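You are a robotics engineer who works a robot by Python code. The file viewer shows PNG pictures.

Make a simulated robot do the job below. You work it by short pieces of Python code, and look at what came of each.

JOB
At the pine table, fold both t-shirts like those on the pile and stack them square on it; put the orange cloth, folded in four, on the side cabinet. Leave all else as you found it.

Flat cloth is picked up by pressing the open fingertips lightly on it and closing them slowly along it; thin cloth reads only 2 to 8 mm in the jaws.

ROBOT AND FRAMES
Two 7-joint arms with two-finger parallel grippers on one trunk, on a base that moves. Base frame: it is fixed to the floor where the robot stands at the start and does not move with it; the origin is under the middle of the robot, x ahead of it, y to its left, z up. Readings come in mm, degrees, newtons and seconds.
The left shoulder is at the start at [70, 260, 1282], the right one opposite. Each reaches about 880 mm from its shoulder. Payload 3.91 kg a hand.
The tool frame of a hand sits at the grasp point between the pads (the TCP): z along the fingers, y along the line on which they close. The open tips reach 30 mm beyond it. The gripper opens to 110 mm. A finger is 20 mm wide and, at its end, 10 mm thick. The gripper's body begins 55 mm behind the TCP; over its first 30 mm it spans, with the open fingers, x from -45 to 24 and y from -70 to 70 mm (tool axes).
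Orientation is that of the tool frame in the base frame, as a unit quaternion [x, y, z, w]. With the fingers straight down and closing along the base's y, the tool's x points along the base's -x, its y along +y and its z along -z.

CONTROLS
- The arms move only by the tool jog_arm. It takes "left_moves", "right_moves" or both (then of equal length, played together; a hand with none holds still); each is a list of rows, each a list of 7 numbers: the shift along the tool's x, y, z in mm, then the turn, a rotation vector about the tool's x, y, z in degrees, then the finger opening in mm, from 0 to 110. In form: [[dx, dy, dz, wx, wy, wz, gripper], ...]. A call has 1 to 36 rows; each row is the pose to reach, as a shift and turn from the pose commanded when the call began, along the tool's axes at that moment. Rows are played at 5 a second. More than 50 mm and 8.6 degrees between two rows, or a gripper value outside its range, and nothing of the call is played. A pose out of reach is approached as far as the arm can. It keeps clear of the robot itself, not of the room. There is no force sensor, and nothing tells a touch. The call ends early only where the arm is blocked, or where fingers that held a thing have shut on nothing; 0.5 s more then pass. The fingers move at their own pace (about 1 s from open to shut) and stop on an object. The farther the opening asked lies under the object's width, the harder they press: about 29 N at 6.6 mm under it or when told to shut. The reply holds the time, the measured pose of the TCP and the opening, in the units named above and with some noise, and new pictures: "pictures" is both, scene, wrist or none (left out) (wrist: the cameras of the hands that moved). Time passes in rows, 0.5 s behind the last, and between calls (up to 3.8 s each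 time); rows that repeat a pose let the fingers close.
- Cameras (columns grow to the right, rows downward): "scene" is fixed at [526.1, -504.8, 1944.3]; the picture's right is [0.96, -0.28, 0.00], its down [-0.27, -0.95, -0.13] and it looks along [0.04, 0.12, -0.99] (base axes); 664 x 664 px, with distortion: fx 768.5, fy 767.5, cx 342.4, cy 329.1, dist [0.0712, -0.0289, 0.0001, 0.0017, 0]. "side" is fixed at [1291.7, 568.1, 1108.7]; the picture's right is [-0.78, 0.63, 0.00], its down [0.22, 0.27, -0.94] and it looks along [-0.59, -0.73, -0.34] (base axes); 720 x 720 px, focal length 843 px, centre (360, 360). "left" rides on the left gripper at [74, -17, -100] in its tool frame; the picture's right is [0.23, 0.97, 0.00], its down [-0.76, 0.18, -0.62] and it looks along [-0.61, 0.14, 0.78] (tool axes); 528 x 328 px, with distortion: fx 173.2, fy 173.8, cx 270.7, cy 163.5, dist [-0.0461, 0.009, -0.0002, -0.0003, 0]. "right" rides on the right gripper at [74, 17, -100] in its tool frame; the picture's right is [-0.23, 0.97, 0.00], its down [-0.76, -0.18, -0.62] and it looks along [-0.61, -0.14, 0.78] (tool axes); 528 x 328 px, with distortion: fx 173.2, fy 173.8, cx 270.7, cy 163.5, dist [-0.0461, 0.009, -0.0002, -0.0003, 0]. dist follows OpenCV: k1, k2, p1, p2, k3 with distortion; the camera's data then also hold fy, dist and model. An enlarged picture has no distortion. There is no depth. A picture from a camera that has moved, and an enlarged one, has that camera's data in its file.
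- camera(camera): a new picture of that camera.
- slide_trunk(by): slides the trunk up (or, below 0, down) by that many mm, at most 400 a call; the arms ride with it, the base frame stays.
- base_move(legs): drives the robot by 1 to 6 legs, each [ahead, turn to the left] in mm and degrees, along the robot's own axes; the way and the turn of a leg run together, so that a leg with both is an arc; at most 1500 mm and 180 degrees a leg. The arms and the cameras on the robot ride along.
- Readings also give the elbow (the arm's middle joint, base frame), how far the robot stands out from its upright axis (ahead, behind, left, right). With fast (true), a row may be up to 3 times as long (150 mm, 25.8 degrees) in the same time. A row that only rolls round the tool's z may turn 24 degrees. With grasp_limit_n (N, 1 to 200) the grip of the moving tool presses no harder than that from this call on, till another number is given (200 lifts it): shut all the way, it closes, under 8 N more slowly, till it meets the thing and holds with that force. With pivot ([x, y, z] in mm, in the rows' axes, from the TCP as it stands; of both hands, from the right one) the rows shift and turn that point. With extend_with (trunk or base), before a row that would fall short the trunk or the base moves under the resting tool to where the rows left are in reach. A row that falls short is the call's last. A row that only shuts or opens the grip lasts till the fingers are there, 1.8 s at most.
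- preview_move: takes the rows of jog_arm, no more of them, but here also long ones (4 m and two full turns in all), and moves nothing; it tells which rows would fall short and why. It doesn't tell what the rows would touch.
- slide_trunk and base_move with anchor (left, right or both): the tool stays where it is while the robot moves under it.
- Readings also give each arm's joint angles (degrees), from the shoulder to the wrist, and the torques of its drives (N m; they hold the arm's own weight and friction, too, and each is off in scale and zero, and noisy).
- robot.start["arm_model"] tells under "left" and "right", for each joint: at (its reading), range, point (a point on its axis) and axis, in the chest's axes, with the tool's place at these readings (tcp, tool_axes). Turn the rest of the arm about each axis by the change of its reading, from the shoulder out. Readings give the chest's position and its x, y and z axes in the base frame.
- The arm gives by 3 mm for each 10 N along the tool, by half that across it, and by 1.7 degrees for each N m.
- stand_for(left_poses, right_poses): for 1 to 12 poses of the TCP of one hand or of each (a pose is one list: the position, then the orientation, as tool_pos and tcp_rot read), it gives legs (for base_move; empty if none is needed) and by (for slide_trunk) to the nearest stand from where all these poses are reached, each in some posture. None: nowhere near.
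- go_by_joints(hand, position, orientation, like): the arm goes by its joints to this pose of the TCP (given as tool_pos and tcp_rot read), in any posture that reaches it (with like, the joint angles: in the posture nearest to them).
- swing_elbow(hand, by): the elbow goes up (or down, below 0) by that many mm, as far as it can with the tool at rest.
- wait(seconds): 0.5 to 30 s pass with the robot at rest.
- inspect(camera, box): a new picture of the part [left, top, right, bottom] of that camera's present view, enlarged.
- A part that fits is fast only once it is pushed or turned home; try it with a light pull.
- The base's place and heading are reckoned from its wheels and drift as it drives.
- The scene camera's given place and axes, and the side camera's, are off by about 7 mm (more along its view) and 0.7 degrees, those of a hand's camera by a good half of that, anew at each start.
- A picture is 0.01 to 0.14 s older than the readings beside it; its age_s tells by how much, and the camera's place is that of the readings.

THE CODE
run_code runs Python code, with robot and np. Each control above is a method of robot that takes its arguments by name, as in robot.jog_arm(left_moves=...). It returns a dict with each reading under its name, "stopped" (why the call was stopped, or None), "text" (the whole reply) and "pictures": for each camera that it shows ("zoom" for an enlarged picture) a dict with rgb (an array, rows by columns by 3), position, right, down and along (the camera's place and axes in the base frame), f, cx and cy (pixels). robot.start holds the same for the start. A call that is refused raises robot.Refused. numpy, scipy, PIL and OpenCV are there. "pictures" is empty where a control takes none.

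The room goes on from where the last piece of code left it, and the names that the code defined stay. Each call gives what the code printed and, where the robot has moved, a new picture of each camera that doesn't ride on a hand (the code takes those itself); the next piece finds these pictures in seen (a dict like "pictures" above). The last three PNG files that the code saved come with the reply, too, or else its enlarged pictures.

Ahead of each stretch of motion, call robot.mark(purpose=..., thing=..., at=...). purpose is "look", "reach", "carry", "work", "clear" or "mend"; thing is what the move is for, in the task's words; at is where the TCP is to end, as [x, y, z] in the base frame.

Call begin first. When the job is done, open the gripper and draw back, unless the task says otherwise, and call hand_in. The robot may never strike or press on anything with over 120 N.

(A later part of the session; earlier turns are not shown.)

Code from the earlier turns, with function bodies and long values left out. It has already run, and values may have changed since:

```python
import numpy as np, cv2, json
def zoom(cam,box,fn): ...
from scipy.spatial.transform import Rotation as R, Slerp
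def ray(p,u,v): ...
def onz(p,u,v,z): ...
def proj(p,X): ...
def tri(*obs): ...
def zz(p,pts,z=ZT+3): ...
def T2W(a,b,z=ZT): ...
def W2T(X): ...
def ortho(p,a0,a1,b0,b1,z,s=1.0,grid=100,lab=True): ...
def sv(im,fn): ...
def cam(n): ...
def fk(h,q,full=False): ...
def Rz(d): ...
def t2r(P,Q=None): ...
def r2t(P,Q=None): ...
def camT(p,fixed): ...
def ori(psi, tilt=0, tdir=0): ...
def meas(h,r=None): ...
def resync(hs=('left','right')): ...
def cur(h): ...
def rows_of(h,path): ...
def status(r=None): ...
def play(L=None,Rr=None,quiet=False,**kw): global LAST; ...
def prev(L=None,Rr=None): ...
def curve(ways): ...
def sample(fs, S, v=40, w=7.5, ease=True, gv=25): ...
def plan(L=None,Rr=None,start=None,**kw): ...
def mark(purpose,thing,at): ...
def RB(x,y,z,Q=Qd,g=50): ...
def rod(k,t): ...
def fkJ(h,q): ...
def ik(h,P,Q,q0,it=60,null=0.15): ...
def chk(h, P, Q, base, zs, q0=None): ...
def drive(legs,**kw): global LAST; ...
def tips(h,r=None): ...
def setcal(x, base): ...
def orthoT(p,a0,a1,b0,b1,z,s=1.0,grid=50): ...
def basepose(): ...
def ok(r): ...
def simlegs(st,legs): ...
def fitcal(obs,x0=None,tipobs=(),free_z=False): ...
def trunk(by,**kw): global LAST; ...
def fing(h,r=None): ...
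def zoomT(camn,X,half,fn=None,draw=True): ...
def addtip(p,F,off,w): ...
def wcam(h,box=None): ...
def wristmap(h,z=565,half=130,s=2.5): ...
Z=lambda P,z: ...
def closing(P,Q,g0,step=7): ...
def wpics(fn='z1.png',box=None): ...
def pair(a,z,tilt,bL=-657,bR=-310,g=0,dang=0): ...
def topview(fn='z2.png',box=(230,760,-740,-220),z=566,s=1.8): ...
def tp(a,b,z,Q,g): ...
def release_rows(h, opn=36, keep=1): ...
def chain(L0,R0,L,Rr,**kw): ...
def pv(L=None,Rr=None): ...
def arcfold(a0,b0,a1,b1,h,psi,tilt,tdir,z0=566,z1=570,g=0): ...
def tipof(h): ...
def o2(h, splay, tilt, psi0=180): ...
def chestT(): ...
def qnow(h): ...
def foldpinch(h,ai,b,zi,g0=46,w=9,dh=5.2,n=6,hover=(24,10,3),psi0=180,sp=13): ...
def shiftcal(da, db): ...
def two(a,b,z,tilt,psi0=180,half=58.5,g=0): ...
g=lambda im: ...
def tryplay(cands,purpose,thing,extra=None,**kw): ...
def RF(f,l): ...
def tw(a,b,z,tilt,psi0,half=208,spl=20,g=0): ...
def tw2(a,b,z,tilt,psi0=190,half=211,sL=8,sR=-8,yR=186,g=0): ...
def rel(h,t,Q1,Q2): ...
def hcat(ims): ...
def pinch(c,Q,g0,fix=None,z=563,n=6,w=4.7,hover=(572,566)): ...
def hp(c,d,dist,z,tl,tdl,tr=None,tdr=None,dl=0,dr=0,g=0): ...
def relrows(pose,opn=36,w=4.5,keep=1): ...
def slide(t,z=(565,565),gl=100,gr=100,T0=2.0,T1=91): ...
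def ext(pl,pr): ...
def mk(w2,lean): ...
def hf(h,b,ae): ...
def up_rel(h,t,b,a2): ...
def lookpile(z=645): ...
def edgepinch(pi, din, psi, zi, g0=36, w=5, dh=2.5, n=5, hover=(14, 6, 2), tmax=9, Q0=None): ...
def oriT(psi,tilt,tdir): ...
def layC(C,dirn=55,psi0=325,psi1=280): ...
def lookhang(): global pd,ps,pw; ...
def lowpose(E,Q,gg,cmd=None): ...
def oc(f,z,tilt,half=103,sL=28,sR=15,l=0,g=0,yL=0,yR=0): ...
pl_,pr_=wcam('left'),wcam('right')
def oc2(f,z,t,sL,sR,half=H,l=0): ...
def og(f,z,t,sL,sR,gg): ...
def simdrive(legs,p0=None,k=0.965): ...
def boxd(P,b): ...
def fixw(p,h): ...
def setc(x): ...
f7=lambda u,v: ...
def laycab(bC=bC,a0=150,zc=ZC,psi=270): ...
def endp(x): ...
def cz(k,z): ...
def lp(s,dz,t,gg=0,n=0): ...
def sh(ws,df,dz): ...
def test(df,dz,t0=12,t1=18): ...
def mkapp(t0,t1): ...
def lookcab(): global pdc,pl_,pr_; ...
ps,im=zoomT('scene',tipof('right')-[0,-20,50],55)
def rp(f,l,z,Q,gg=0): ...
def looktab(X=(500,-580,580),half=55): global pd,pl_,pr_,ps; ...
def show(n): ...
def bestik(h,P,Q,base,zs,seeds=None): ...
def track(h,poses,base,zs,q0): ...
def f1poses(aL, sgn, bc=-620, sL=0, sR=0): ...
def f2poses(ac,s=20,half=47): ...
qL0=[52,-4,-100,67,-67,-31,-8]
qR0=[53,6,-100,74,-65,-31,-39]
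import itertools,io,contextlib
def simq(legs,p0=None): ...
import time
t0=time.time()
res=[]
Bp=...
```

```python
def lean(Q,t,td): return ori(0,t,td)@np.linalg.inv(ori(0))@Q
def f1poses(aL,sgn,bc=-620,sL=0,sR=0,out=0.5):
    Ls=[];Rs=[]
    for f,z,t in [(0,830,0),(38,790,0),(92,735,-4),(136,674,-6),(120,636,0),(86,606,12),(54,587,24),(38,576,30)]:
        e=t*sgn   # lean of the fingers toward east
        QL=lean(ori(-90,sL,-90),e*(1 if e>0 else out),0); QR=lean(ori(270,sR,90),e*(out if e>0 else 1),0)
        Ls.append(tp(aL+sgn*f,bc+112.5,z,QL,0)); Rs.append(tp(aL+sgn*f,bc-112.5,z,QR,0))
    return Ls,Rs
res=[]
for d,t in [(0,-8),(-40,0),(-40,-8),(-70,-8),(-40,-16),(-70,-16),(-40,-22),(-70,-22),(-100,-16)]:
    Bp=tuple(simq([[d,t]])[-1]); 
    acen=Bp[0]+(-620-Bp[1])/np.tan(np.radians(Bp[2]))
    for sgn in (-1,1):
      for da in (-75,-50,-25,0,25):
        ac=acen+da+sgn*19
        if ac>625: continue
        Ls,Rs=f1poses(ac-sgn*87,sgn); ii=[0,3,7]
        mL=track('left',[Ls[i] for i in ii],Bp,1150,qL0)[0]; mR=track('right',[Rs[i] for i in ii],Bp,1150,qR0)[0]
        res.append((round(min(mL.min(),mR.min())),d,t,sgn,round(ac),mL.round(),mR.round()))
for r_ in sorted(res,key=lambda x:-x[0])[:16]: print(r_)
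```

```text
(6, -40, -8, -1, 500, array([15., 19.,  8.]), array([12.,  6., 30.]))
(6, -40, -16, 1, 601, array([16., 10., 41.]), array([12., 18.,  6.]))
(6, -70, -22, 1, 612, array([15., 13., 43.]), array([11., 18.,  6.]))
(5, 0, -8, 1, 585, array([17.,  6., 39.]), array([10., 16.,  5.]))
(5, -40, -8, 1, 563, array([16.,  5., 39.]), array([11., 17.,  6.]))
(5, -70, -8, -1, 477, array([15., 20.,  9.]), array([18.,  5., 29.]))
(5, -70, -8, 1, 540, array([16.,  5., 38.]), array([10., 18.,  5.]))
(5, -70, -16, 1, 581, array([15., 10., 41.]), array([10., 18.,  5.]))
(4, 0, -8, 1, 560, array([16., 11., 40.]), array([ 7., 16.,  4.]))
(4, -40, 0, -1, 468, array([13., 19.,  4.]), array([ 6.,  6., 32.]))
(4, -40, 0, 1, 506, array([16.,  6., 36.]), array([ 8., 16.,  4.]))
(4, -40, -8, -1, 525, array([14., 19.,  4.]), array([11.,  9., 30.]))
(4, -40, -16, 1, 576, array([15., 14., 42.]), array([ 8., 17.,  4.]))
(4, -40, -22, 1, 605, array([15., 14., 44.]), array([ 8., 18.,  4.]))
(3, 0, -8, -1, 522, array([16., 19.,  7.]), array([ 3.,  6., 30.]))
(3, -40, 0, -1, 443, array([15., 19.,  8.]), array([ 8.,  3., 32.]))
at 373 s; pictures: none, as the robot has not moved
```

```python
P,Q,_=cur('right'); tip=tipof('right')
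rows=[(P+[0,0,1],Q,14),(P+[0,0,4],Q,26)]
Qe=ori(158,32,158)
_,r2=plan(None,[tp(tip[0]+4,tip[1]+4,622,Q,32),tp(560,-550,640,ori(162,18,175),36),tp(585,-594,618,Qe,36)],start={'right':rows[-1]})
rows+=r2
print(pv(None,rows))
mark('clear','orange cloth',rows[-1][0]); play(None,rows)
mark('reach','orange cloth',[640,-670,640]); drive([[-40,-8]]); status()
looktab((500,-580,580),55)
```

```text
every row is in reach
left tcp [ 326.3 -555.5  775.1] err [ 0.1  0.5 -0.3] ang 0.1 w 35.9 q [75, 39, -107, 124, -54, -31, 73] elb [  24. -514. 1091.]
right tcp [ 600.  -599.8  643.2] err [ 0.3  0.2 -0.2] ang 0.3 w 36.7 q [61, 31, -114, 95, -21, -13, 57] elb [ 902. -738. 1005.]
t 375.2 chest [ 399. -985. 1183.] stopped None
base [  388. -1024.    -5.] 68.53275148434344 stands [480.0, 280.0, 550.0, 510.0] None
left tcp [ 373.8 -586.1  774. ] err [0. 0. 0.] ang 0.0 w 35.9 q [75, 39, -107, 124, -54, -31, 73] elb [  81. -505. 1091.]
right tcp [ 638.9 -666.7  642.2] err [0. 0. 0.] ang 0.0 w 36.7 q [61, 31, -114, 95, -21, -13, 57] elb [ 920. -847. 1005.]
t 376.3 chest [  387. -1020.  1183.] stopped None
at 376 s; pictures: scene, side, z2.png, z3.png, z1.png
```

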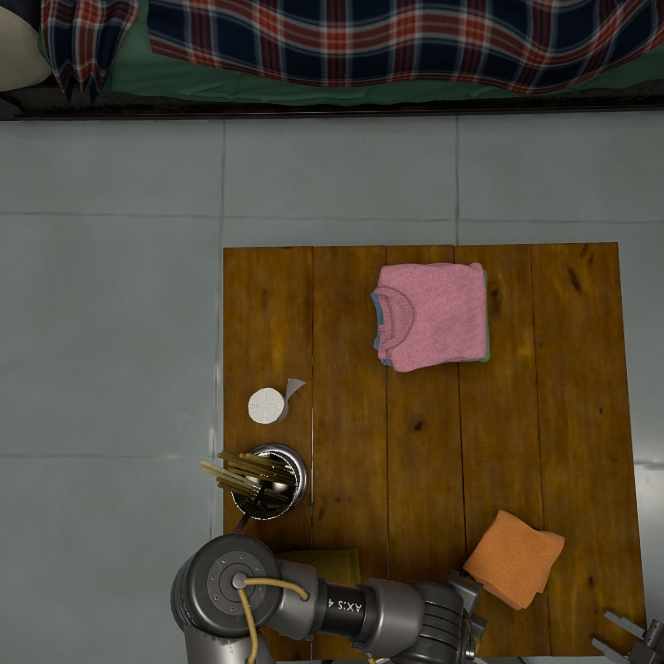

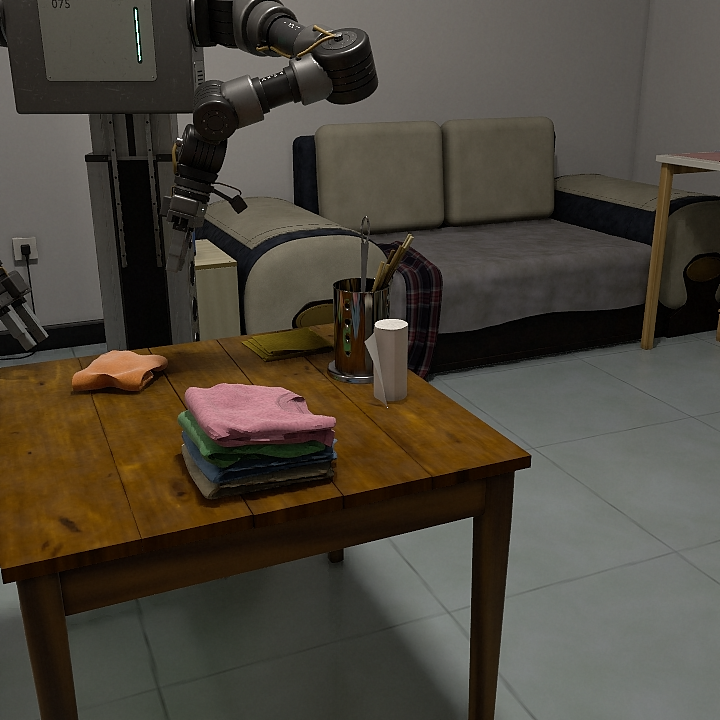

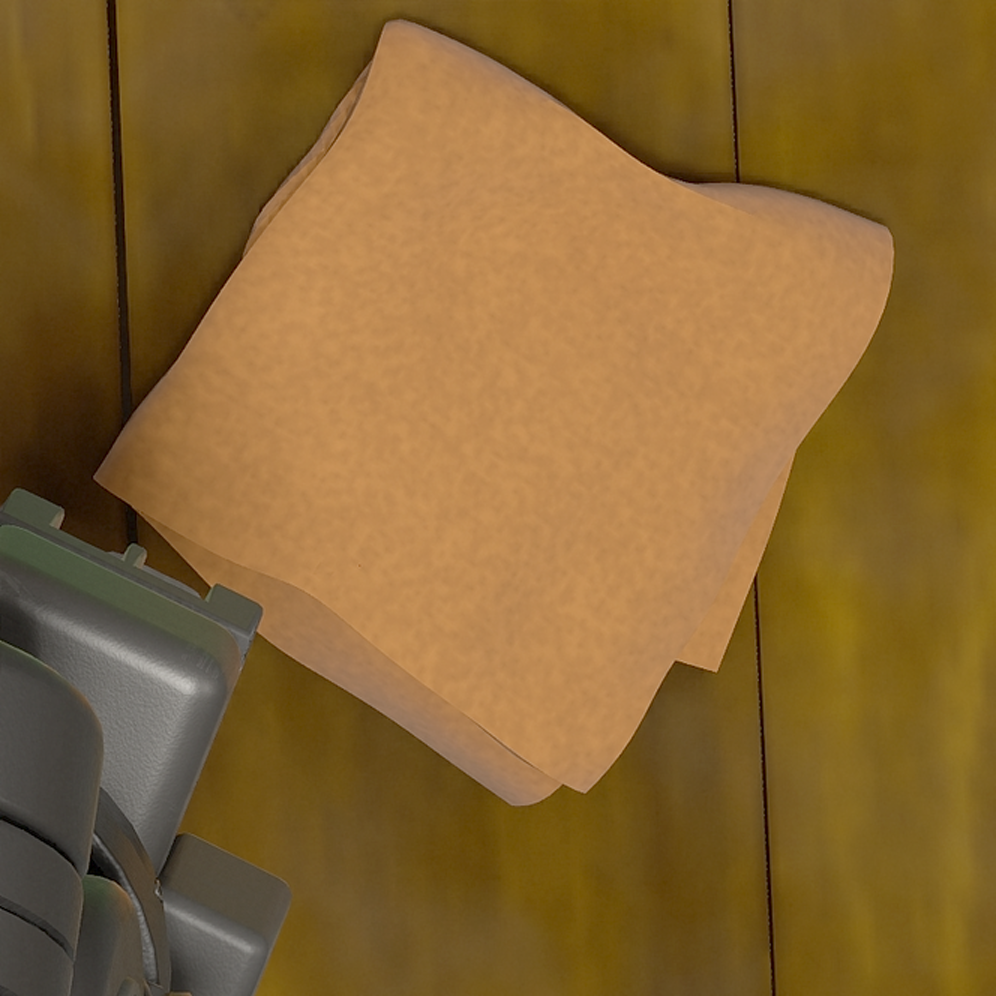

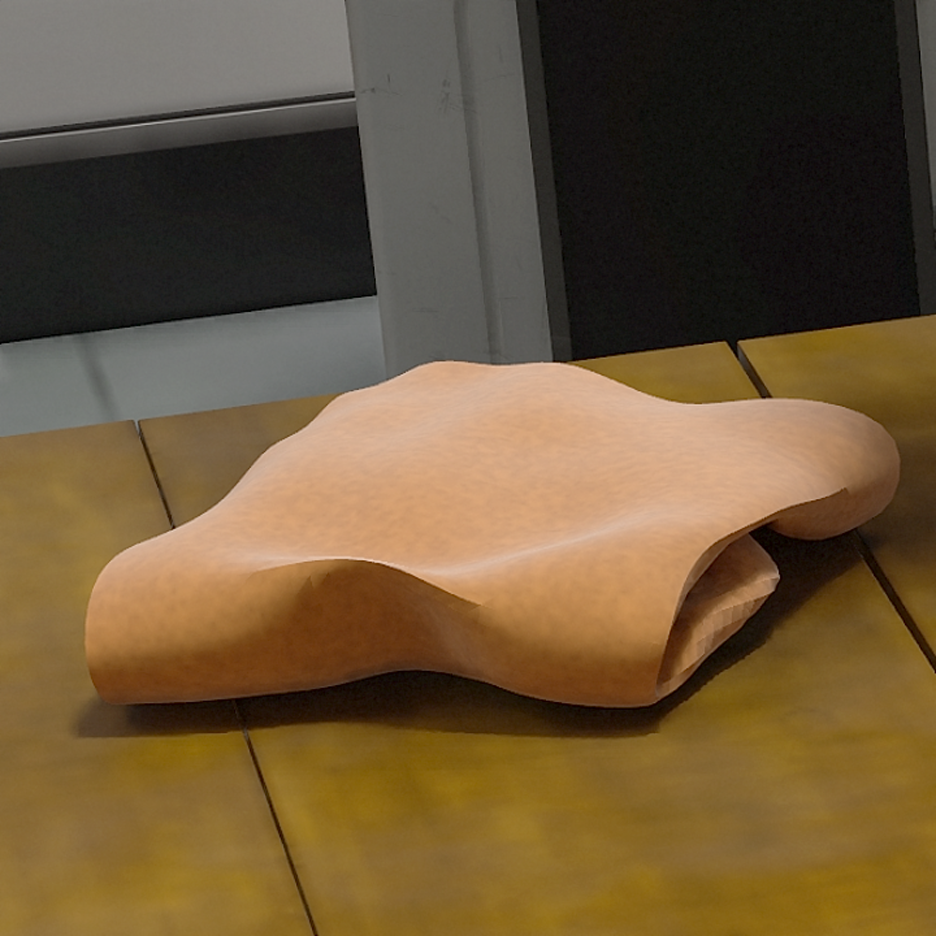

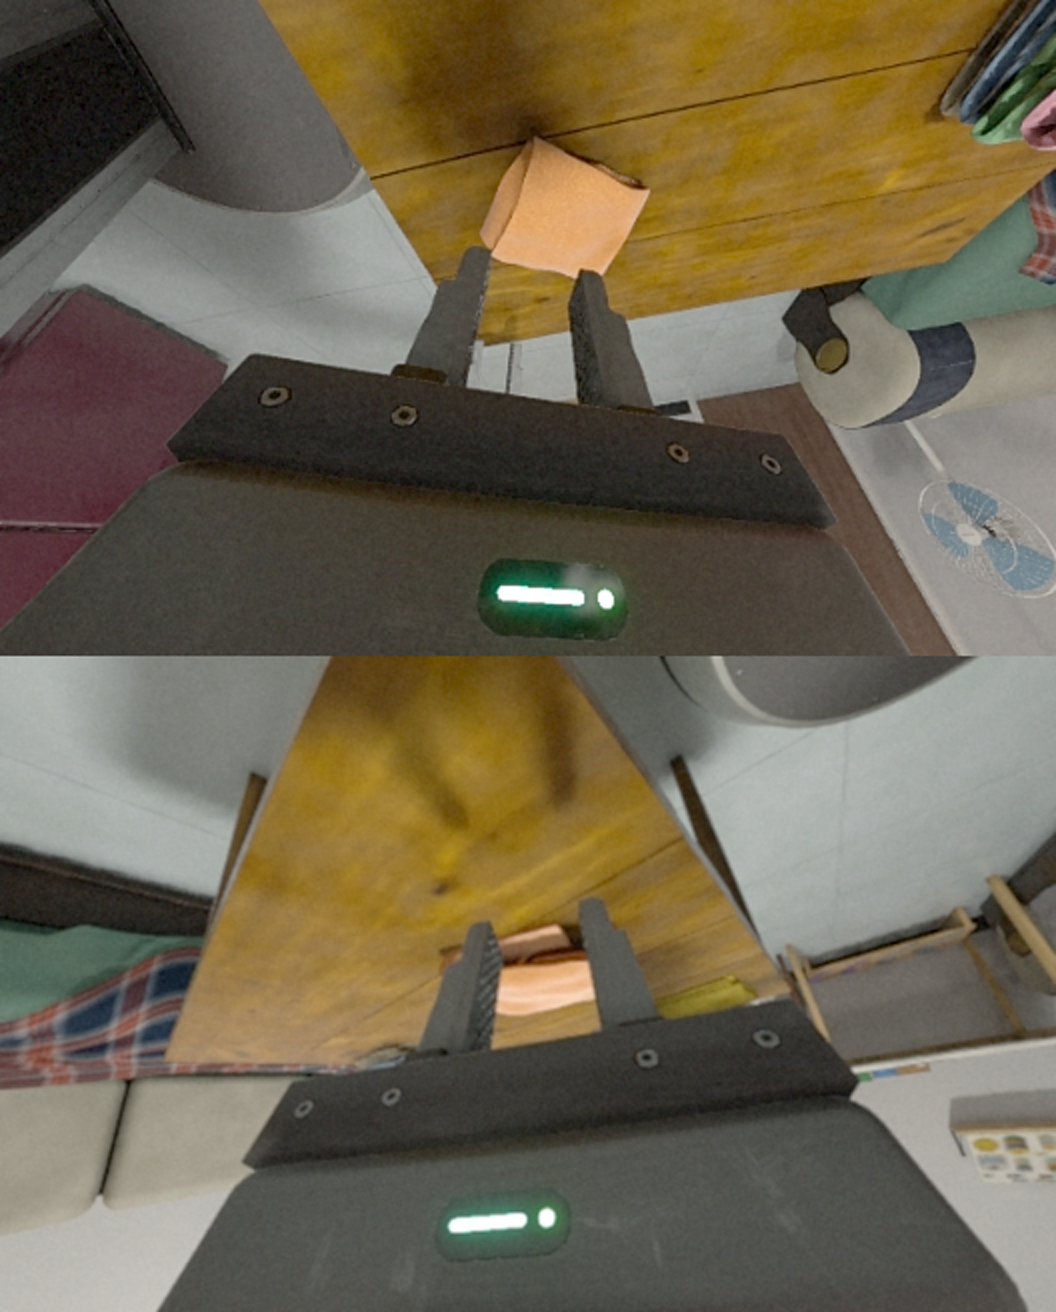

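```python
pr2=wcam('right',[228,120,318,180]); sv(cv2.resize(g(pr2['rgb'][::-1,::-1]),None,fx=2.5,fy=2.5,interpolation=cv2.INTER_CUBIC),'z1.png')
pl2=wcam('left',[215,60,345,145]); sv(cv2.resize(g(pl2['rgb']),None,fx=2.4,fy=2.4,interpolation=cv2.INTER_CUBIC),'z2.png')
```

```text
at 376 s; pictures: z1.png, z2.png
```

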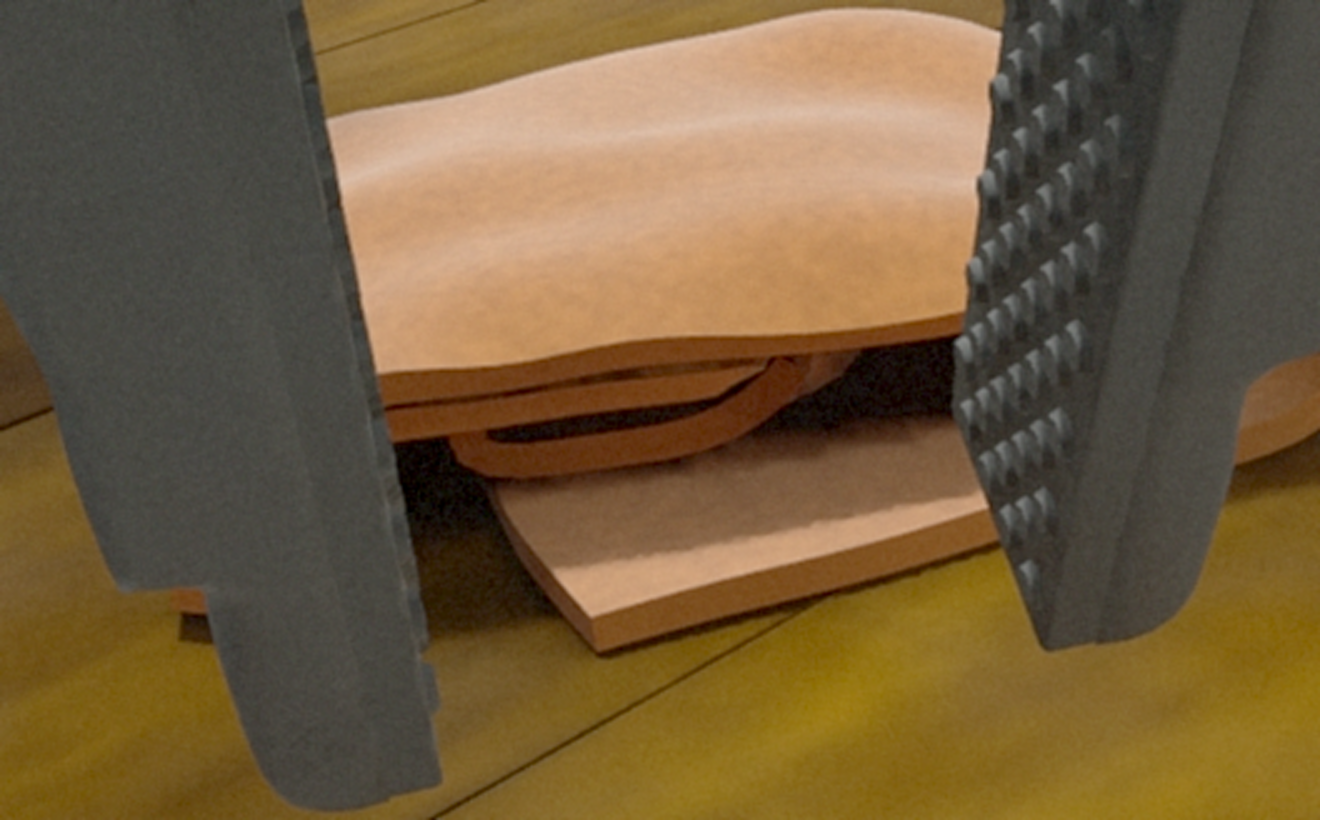

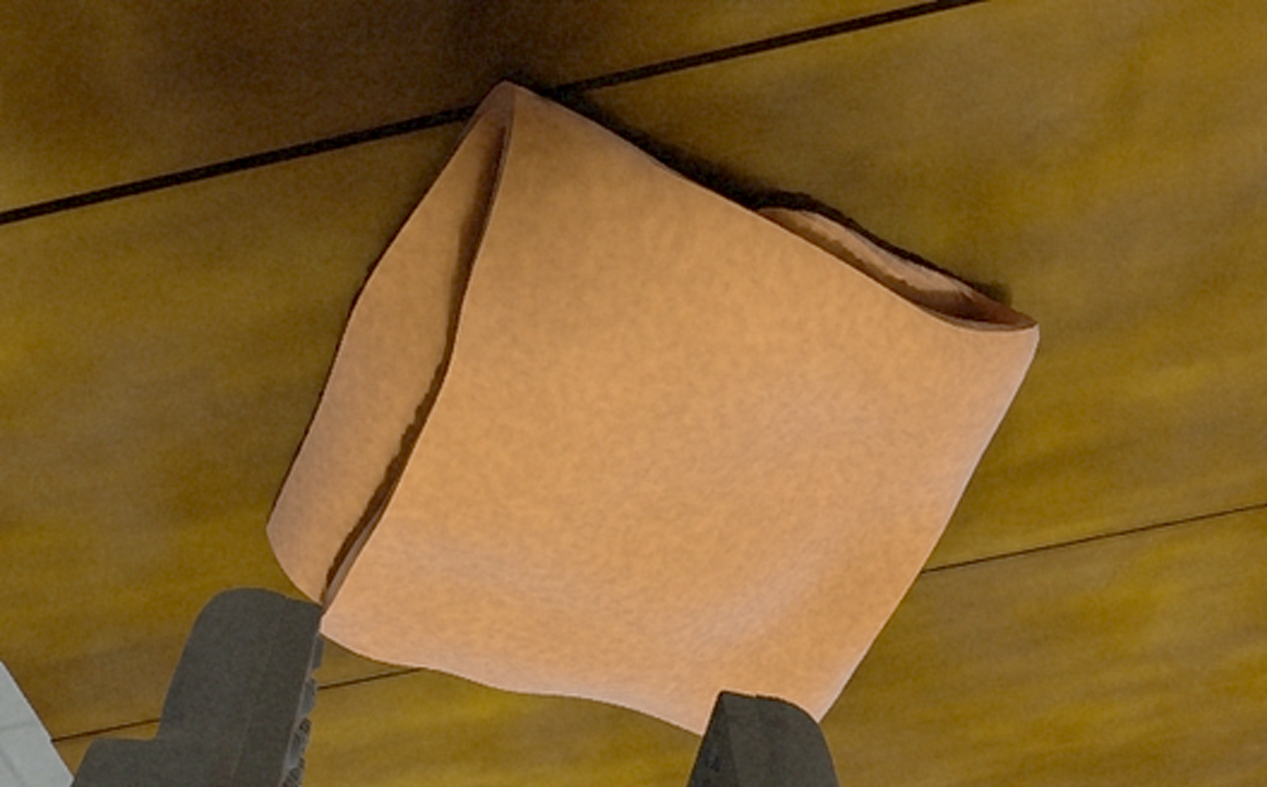

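```python
def fl(p,u,v,s): # pixel in a picture shown turned by 180 degrees and scaled by s
    H_,W_=p['rgb'].shape[:2]; return p,W_-1-((u+.5)/s-.5),H_-1-((v+.5)/s-.5)
def sc(p,u,v,s): return p,(u+.5)/s-.5,(v+.5)/s-.5
print('cam',ps['position'].round(),pr2['position'].round(),pl2['position'].round())
print('B top',tri(sc(ps,718,672,1.5),fl(pr2,593,616,2.5)), onz(*fl(pr2,597,652,2.5),563.4).round(1), onz(*sc(ps,718,672,1.5),567).round(1))
print('A',tri(sc(ps,586,793,1.5),sc(pl2,321,633,2.4)))
print('NW',tri(sc(ps,388,20,1.5),sc(pl2,1038,326,2.4)),'SW',tri(sc(ps,94,479,1.5),sc(pl2,510,84,2.4)))
print('knot',onz(*fl(wcam('right'),0,0,1),563.4) if 0 else '', onz(pr_,440/2,(888-656)/2,563.4).round(1))
print('D?',onz(*fl(pr2,180,614,2.5),563.4).round(1),onz(*sc(ps,517,805,1.5),570).round(1),tri(sc(ps,517,805,1.5),sc(pl2,267,528,2.4)))
pz,im=zoomT('scene',(505,-625,580),24,draw=False); sv(cv2.resize(g(im),None,fx=1.4,fy=1.4,interpolation=cv2.INTER_CUBIC),'z1.png')
pl3=wcam('left',[228,96,276,136]); sv(cv2.resize(g(pl3['rgb']),None,fx=2.2,fy=2.2,interpolation=cv2.INTER_CUBIC),'z2.png')
pr3=wcam('right',[296,120,356,170]); sv(cv2.resize(g(pr3['rgb'][::-1,::-1]),None,fx=2.2,fy=2.2,interpolation=cv2.INTER_CUBIC),'z3.png')
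```

```text
cam [ 211. -336. 1944.] [ 729. -741.  688.] [ 271. -574.  845.]
B top (array([ 547.7, -618. ,  566.4]), [0.3, 0.3]) [ 549.7 -619.1  563.4] [ 547.4 -618.1  567. ]
A (array([ 512.4, -636.5,  590.1]), [1.2, 1.2])
NW (array([ 479.9, -477.6,  577.2]), [0.2, 0.2]) SW (array([ 412.4, -573.7,  574.4]), [0.2, 0.2])
knot  [ 631.9 -600.1  563.4]
D? [ 504.6 -643.5  563.4] [ 501.9 -644.4  570. ] (array([ 503.3, -645.2,  563.3]), [0.7, 0.7])
at 376 s; pictures: z1.png, z2.png, z3.png
```

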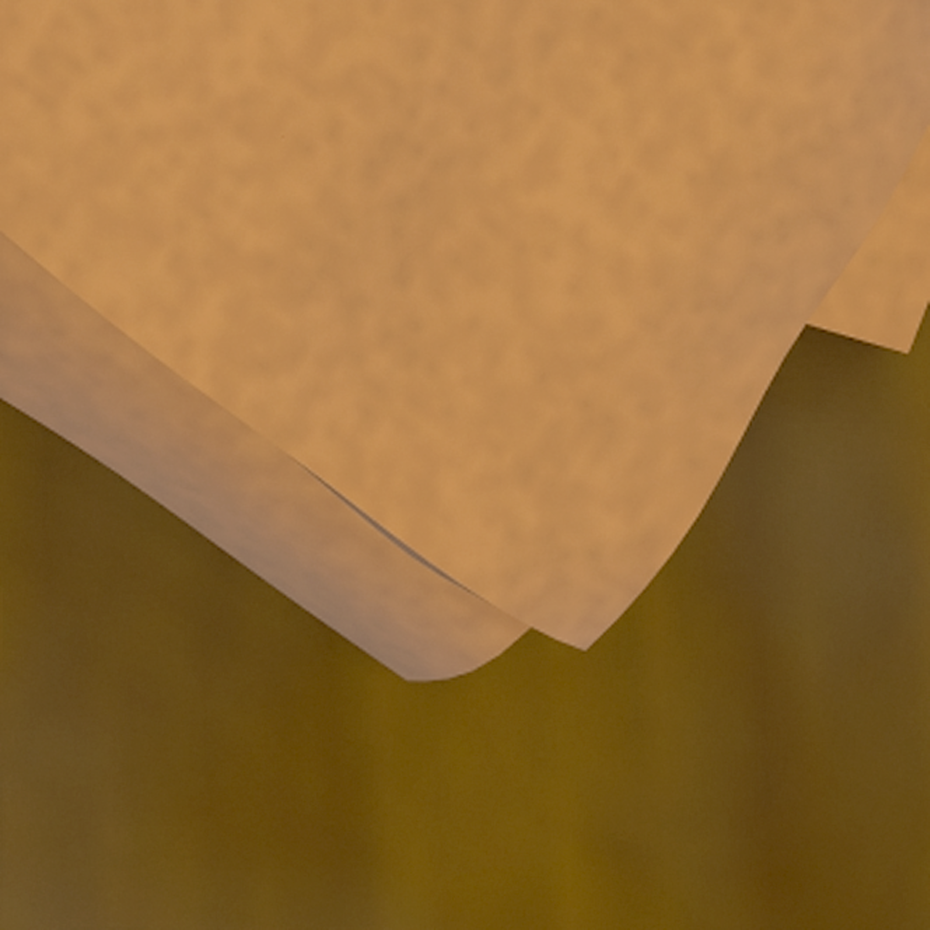

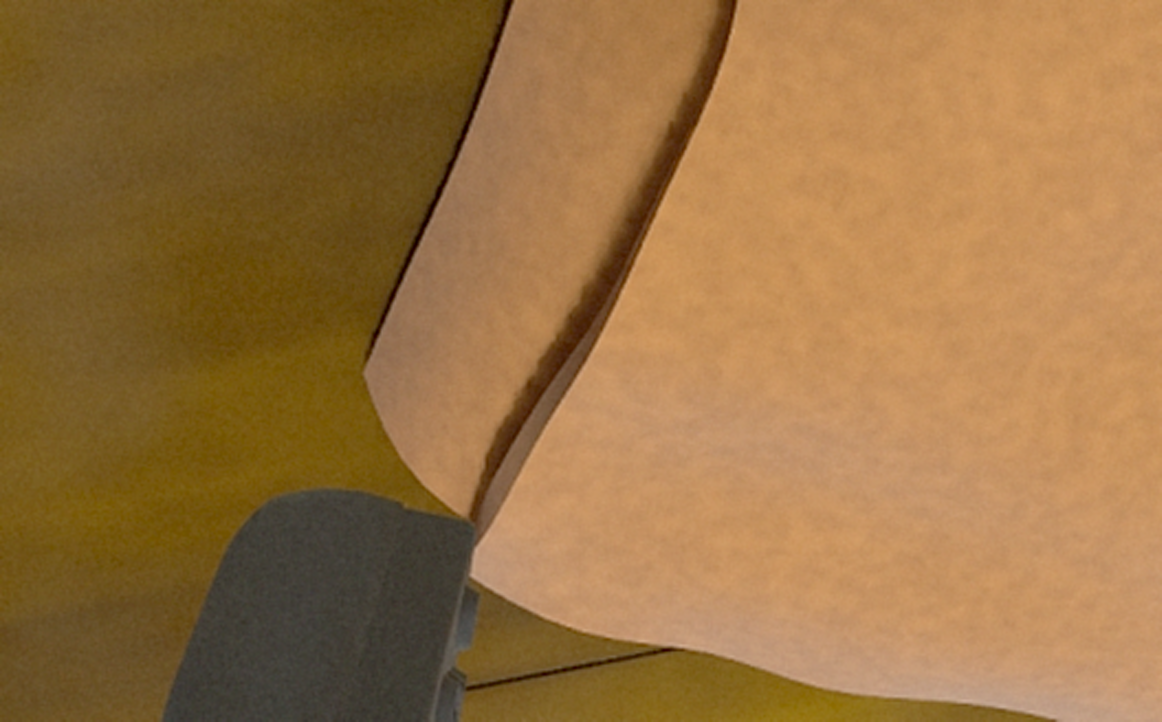

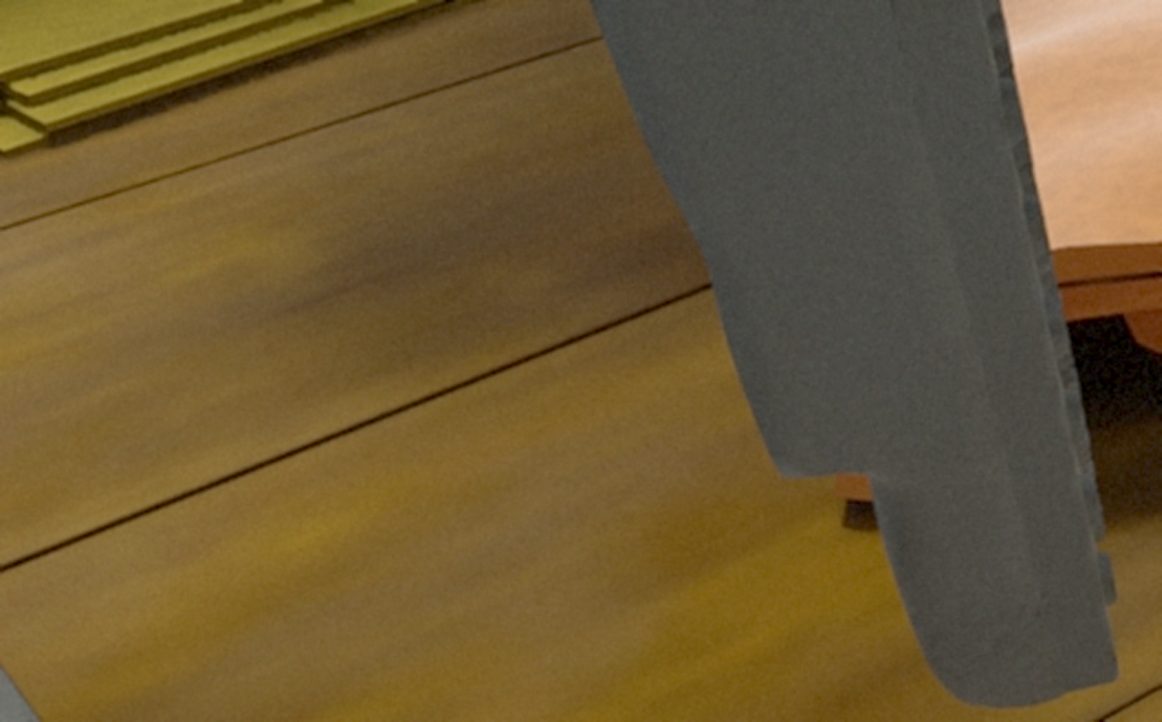

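```python
A=np.array([512.4,-636.5,590.])
def Qs(dirn,t,roll=0): return lean(ori(dirn-90,roll,dirn-90),t,dirn)
for dirn in (70,80,90,100):
    for t in (45,58):
        Q=Qs(dirn,t); d=np.array([np.cos(np.radians(dirn)),np.sin(np.radians(dirn)),0])
        E=A+d*12+[0,0,-7]
        pl,_=plan([lowpose(E-d*40+[0,0,30],Q,40),lowpose(E,Q,40)],None)
        print(dirn,t,pv(pl,None)[:230], bestik('left',*pl[-1][:2],basepose(),1183))
```

```text
70 45 left hand would fall short: row 6, 7 (row 6: joint 3, 5 at its end (1 is at the shoulder); short by 15.0 mm and 3.0 degrees; another posture of the arm reaches the last pose) (26, [51, 3, -121, 88, -31, -82, 63])
70 58 left hand would fall short: row 5, 6, 7, 8, 9, 10 (row 5: joint 3, 5 at its end (1 is at the shoulder); short by 8.0 mm and 3.0 degrees; another posture of the arm reaches the last pose) (21, [-3, -2, -62, 78, 59, -23, -80])
80 45 left hand would fall short: row 6, 7, 8, 9 (row 6: joint 2, 3, 5 at its end (1 is at the shoulder); short by 18.0 mm and 4.0 degrees; another posture of the arm reaches the last pose) (25, [44, 2, -108, 83, -47, -88, 73])
80 58 left hand would fall short: row 5, 6, 7, 8, 9, 10 (row 5: joint 3, 5 at its end (1 is at the shoulder); short by 11.0 mm and 3.0 degrees; another posture of the arm reaches the last pose) (18, [43, -5, -117, 75, -55, -97, 90])
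90 45 left hand would fall short: row 7, 8, 9, 10 (row 7: joint 2, 5 at its end (1 is at the shoulder); short by 29.0 mm and 7.0 degrees; another posture of the arm reaches the last pose) (21, [38, 2, -98, 79, -46, -94, 70])
90 58 left hand would fall short: row 6, 7, 8, 9, 10, 11 (row 6: joint 3, 5 at its end (1 is at the shoulder); short by 21.0 mm and 6.0 degrees; another posture of the arm reaches the last pose) (13, [39, -4, -110, 72, -43, -102, 78])
100 45 left hand would fall short: row 7, 8, 9, 10 (row 7: joint 2, 5 at its end (1 is at the shoulder); short by 29.0 mm and 8.0 degrees; another posture of the arm reaches the last pose) (16, [35, 2, -96, 78, -22, -99, 53])
100 58 left hand would fall short: row 6, 7, 8, 9, 10, 11, 12 (row 6: joint 2, 3, 5 at its end (1 is at the shoulder); short by 4.0 mm and 2.0 degrees; another posture of the arm reaches the last pose) (10, [36, -5, -106, 69, -26, -105, 65])
at 376 s; pictures: scene, side
```

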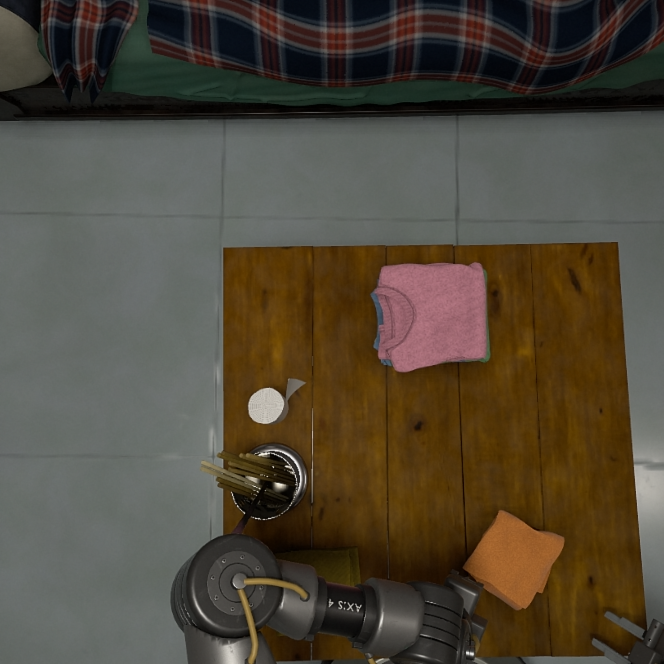

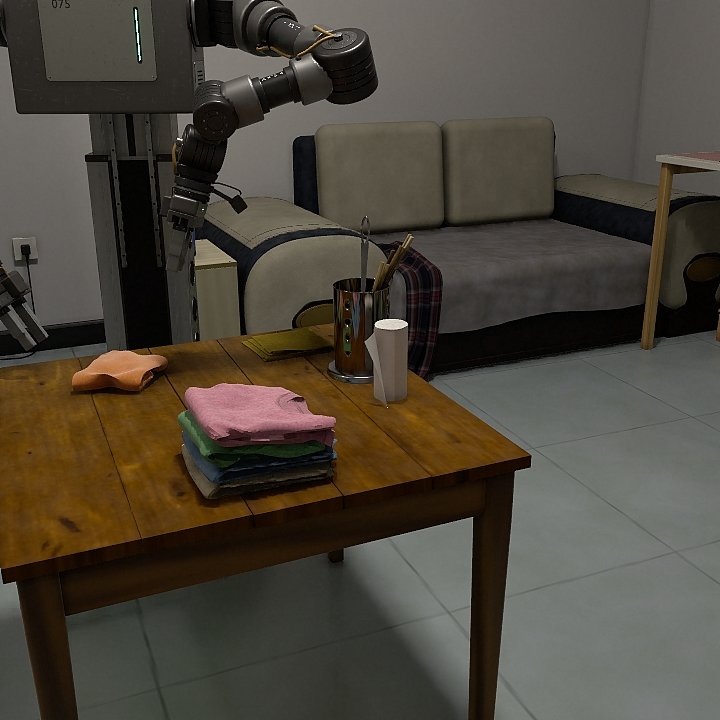

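```python
def pvw(L=None,Rr=None):
    # preview of way poses (long rows allowed)
    paths={h:p for h,p in (('left',L),('right',Rr)) if p}
    t=robot.preview_move(**{h+'_moves':rows_of(h,p) for h,p in paths.items()})['text']
    return t.replace('; with extend_with the robot looks for a place from which the rows are in reach','').replace(' (1 is at the shoulder)','')
preL=[tp(470,-560,760,ori(-50),0)]; preR=[tp(620,-680,680,ori(205),0),tp(560,-700,720,ori(255),0)]
preL=[tp(420,-570,760,ori(-30),0)]+preL
for sgn,ac in ((1,540),(1,563),(1,590),(-1,480),(-1,500),(-1,525)):
    Ls,Rs=f1poses(ac-sgn*87,sgn)
    print(sgn,ac,'|',pvw(preL+Ls,preR+Rs)[:420])
```

```text
1 540 | every row is in reach
1 563 | every row is in reach
1 590 | left hand would fall short: row 6 (row 6: joint 2 at its end; short by 19.0 mm and 0.0 degrees; another posture of the arm reaches the last pose)
-1 480 | left hand would fall short: row 10 (row 10: the arm can't take that pose from this posture; short by 18.0 mm and 3.0 degrees; another posture of the arm reaches the last pose)
-1 500 | left hand would fall short: row 9, 10 (row 9: joint 2 at its end; short by 6.0 mm and 1.0 degrees; the last pose is in reach with the trunk moved by -100.0 mm)
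-1 525 | left hand would fall short: row 9, 10 (row 9: joint 2 at its end; short by 18.0 mm and 3.0 degrees; the last pose is in reach with the trunk moved by -50.0 mm)
at 376 s; pictures: scene, side
```

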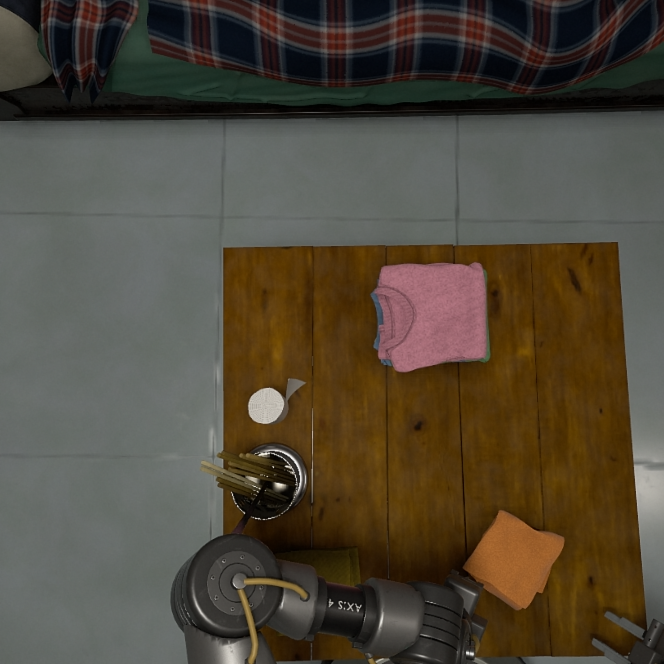

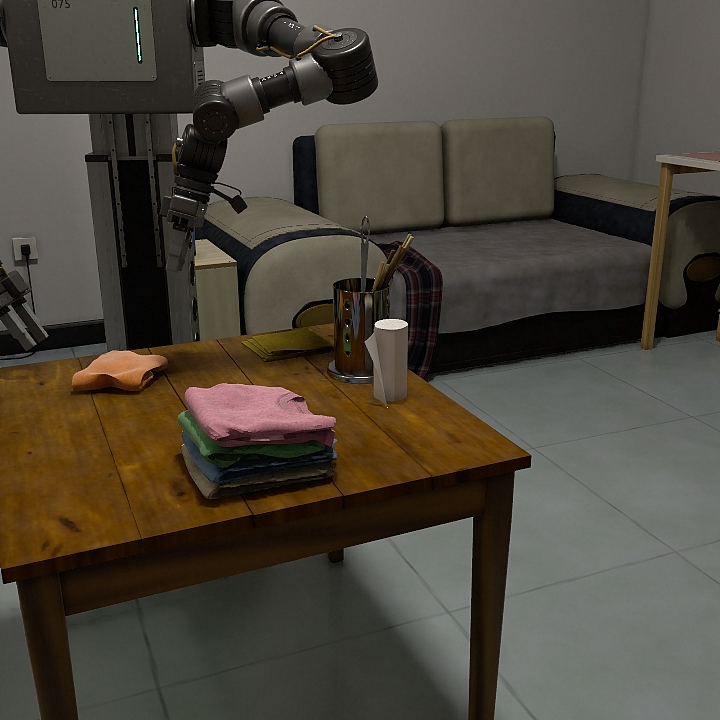

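```python
dirn,t=94,57
QA=Qs(dirn,t); zA=QA[:,2]
E0=np.array([A[0]-3,A[1],584.5])   # lower pad's tip edge when level with the corner
pre=lowpose(E0-zA*48+[0,0,22],QA,40)
bi=bestik('left',*pre[:2],basepose(),1183); print(bi,pre[0].round(),bestik('left',*lowpose(E0+zA*22,QA,40)[:2],basepose(),1183))
Pr,Qr=t2r(pre[0],pre[1])
mark('reach','orange cloth',lowpose(E0+zA*20,QA,40)[0])
try:
    r=robot.go_by_joints(hand='left',position=[float(x) for x in Pr],orientation=[float(x) for x in R.from_matrix(Qr).as_quat()],like=[float(x) for x in bi[1]]); LAST=r; resync(['left']); status()
    print(r['text'][:300])
except robot.Refused as e: print('refused',e)
```

```text
(1, [-12, -22, -51, 76, 78, -10, -91]) [ 513. -691.  666.] (15, [38, -5, -107, 67, -45, -100, 81])
refused it found no way there; nothing moved
at 376 s; pictures: scene, side
```

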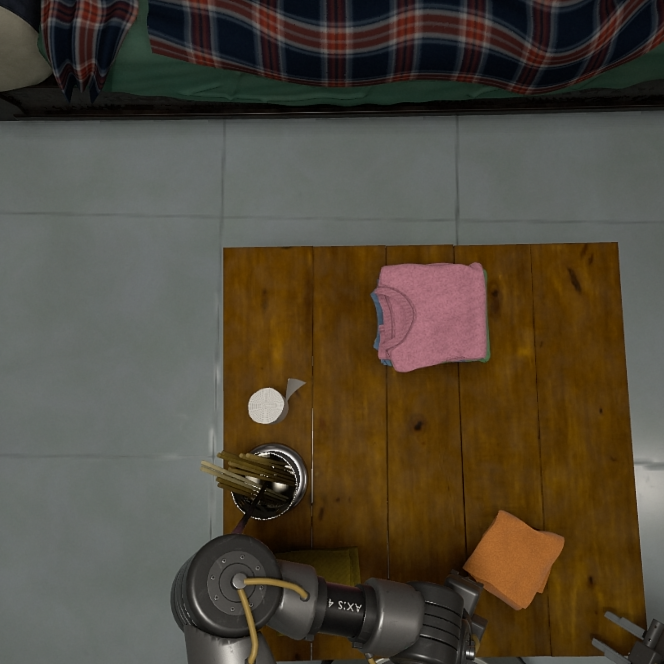

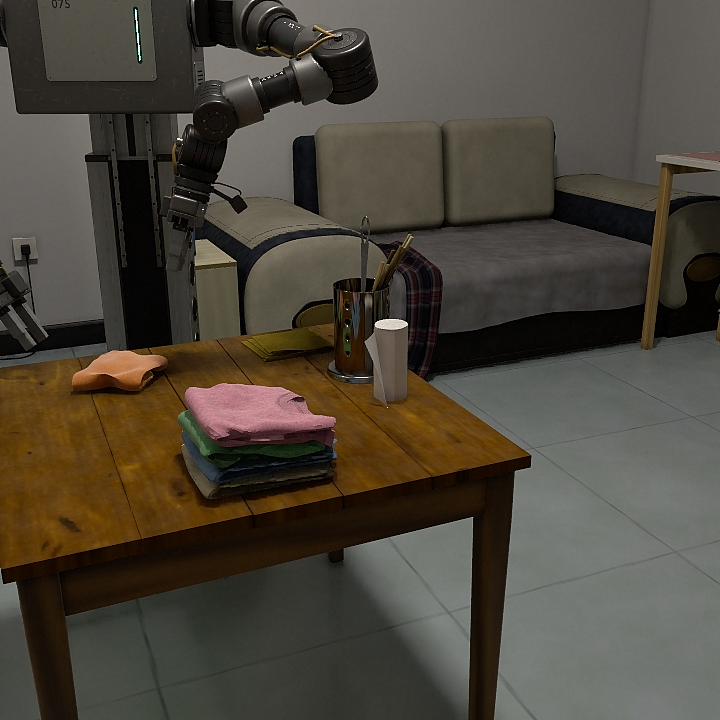

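```python
Bp=basepose()
for dirn,t,roll in ((94,57,0),(94,57,15),(85,57,0),(94,50,0),(85,50,0),(85,50,15)):
  for dh in (0,-12):
    QA=Qs(dirn,t,roll); zA=QA[:,2]
    ps_=[lowpose(E0+zA*22,QA,40),lowpose(E0-zA*10,QA,40),lowpose(E0-zA*35+[0,0,20],QA,40)]
    m,q=track('left',ps_,(Bp[0],Bp[1],Bp[2]+dh),1183,[38,-5,-107,67,-45,-100,81]); print(dirn,t,roll,dh,m.round(),q[-1].round())
# does the arm's own solver get there along a path that tilts first, out at the side?
for dirn,t in ((94,57),(85,50)):
    QA=Qs(dirn,t); zA=QA[:,2]
    for via in ([tp(380,-600,660,Qs(70,45),40)],[tp(400,-540,700,Qs(80,60),40),tp(440,-600,640,Qs(90,60),40)],[tp(340,-600,700,Qs(95,60),40),tp(440,-640,630,Qs(95,60),40)]):
        pl,_=plan(via+[lowpose(E0-zA*20+[0,0,8],QA,40),lowpose(E0+zA*22,QA,40)],None)
        print(dirn,t,pv(pl,None)[:200])
```

```text
94 57 0 0 [15.  9.  2.] [  38.   -2. -112.   85.  -13. -113.   53.]
94 57 0 -12 [  8.   3. -19.] [  38.    6. -112.   91.   -2. -115.   51.]
94 57 15 0 [17. 14.  7.] [  43.    1. -118.   93.  -37. -108.   80.]
94 57 15 -12 [12.  7.  1.] [  41.   10. -119.   99.  -23. -114.   75.]
85 57 0 0 [18. 12.  5.] [  41.    0. -115.   89.  -23. -110.   59.]
85 57 0 -12 [11.  6. -5.] [  40.    8. -116.   96.  -10. -115.   56.]
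94 50 0 0 [19. 13.  5.] [  38.    2. -106.   90.  -11. -110.   46.]
94 50 0 -12 [12.  7. -2.] [  36.   10. -105.   96.   -4. -115.   48.]
85 50 0 0 [21. 16.  9.] [  40.    4. -108.   94.  -21. -106.   51.]
85 50 0 -12 [16. 10.  3.] [  38.   12. -108.  100.  -12. -112.   51.]
85 50 15 0 [ 9. 18. 16.] [  46.    4. -116.   99.  -57.  -99.   93.]
85 50 15 -12 [22. 15.  9.] [  43.   15. -114.  106.  -42. -106.   84.]
94 57 every row is in reach
94 57 left hand would fall short: row 6, 7, 8, 9, 10, 11, 12, 13, 14, 15 (row 6: joint 3, 5 at its end (1 is at the shoulder); short by 7.0 mm and 7.0 degrees; another posture of the arm reaches the last po
94 57 left hand would fall short: row 5, 6, 7, 8, 9, 10, 11, 12, 13, 14, 15, 16 (row 5: joint 3, 5 at its end (1 is at the shoulder); short by 5.0 mm and 5.0 degrees; another posture of the arm reaches the 
85 50 every row is in reach
85 50 left hand would fall short: row 6, 7, 8, 9, 10, 11, 12, 13, 14, 15 (row 6: joint 3, 5 at its end (1 is at the shoulder); short by 5.0 mm and 6.0 degrees; another posture of the arm reaches the last po
85 50 left hand would fall short: row 5, 6, 7, 8, 9, 10, 11, 12, 13, 14, 15, 16, 17 (row 5: joint 3, 5 at its end (1 is at the shoulder); short by 4.0 mm and 3.0 degrees; another posture of the arm reaches
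at 376 s; pictures: scene, side
```

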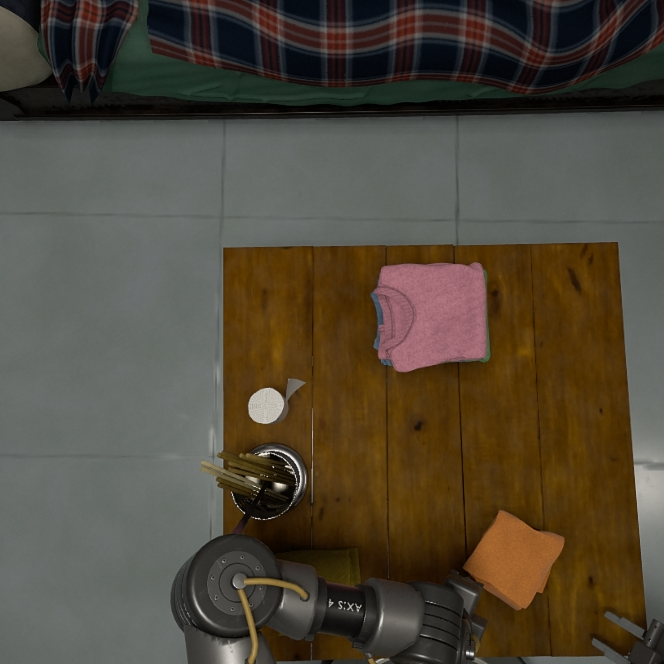

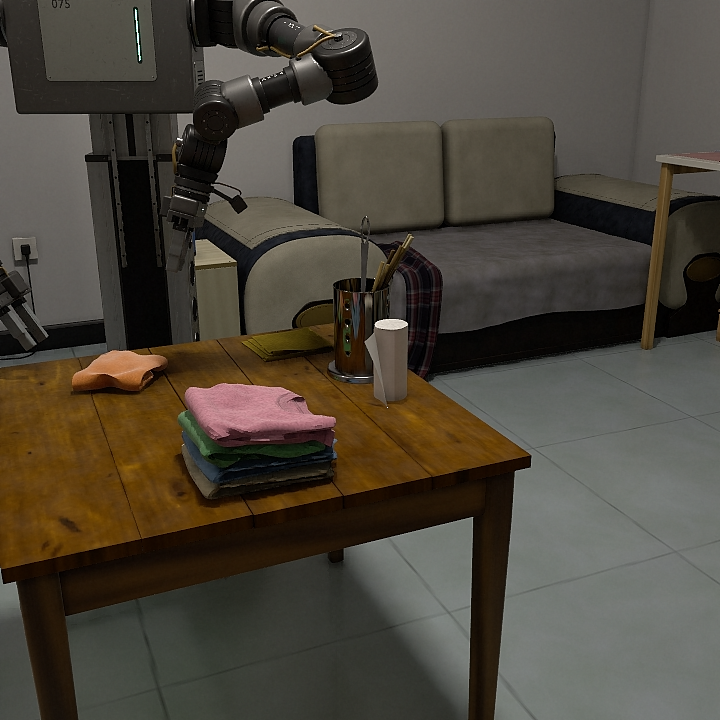

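```python
QA=Qs(94,57); zA=QA[:,2]
stop=lowpose(E0-zA*13+[0,0,1],QA,40)
cands=[]
for via in (tp(400,-630,668,Qs(72,45),40),tp(390,-615,665,Qs(70,45),40),tp(380,-600,660,Qs(70,45),40)):
    pl,pr=plan([via,stop],[(cur('right')[0],cur('right')[1],55.),(cur('right')[0],cur('right')[1],72.)])
    cands.append((pl,pr))
def ex(pl,pr):
    l2,_=chain(pl,None,[lowpose(E0+zA*22,QA,40),tp(505,-590,670,Qs(75,30),0),tp(490,-500,700,lean(ori(-60,10,-60),5,60),0),tp(480,-505,800,ori(-90,15,-90),0)],None)
    return l2,pr
tryplay(cands,'reach','orange cloth',ex)
def lookA(X,half=22):
    global pr2,pl2
    pr2,im=zoomT('right',X,half+6); sv(cv2.resize(g(im[::-1,::-1]),None,fx=2.4,fy=2.4,interpolation=cv2.INTER_CUBIC),'z1.png')
    pl2,im=zoomT('left',X,half+30); sv(cv2.resize(g(im),None,fx=2.4,fy=2.4,interpolation=cv2.INTER_CUBIC),'z2.png')
lookA(A)
```

```text
0 11 left hand would fall short: row 5, 6, 7, 8, 9, 10, 11, 12, 13, 14 (row 5: joint 3, 5 at its end (1 is at the shoulder); short by 14.0 mm and 5.0 degrees; another posture 
1 11 left hand would fall short: row 27, 28, 29, 30 (row 27: joint 6 at its end (1 is at the shoulder); short by 14.0 mm and 5.0 degrees; another posture of the arm reaches th
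2 11 left hand would fall short: row 27, 28, 29, 30 (row 27: joint 6 at its end (1 is at the shoulder); short by 14.0 mm and 5.0 degrees; another posture of the arm reaches th
NOTHING PLAYED
at 376 s; pictures: scene, side, z1.png, z2.png
```

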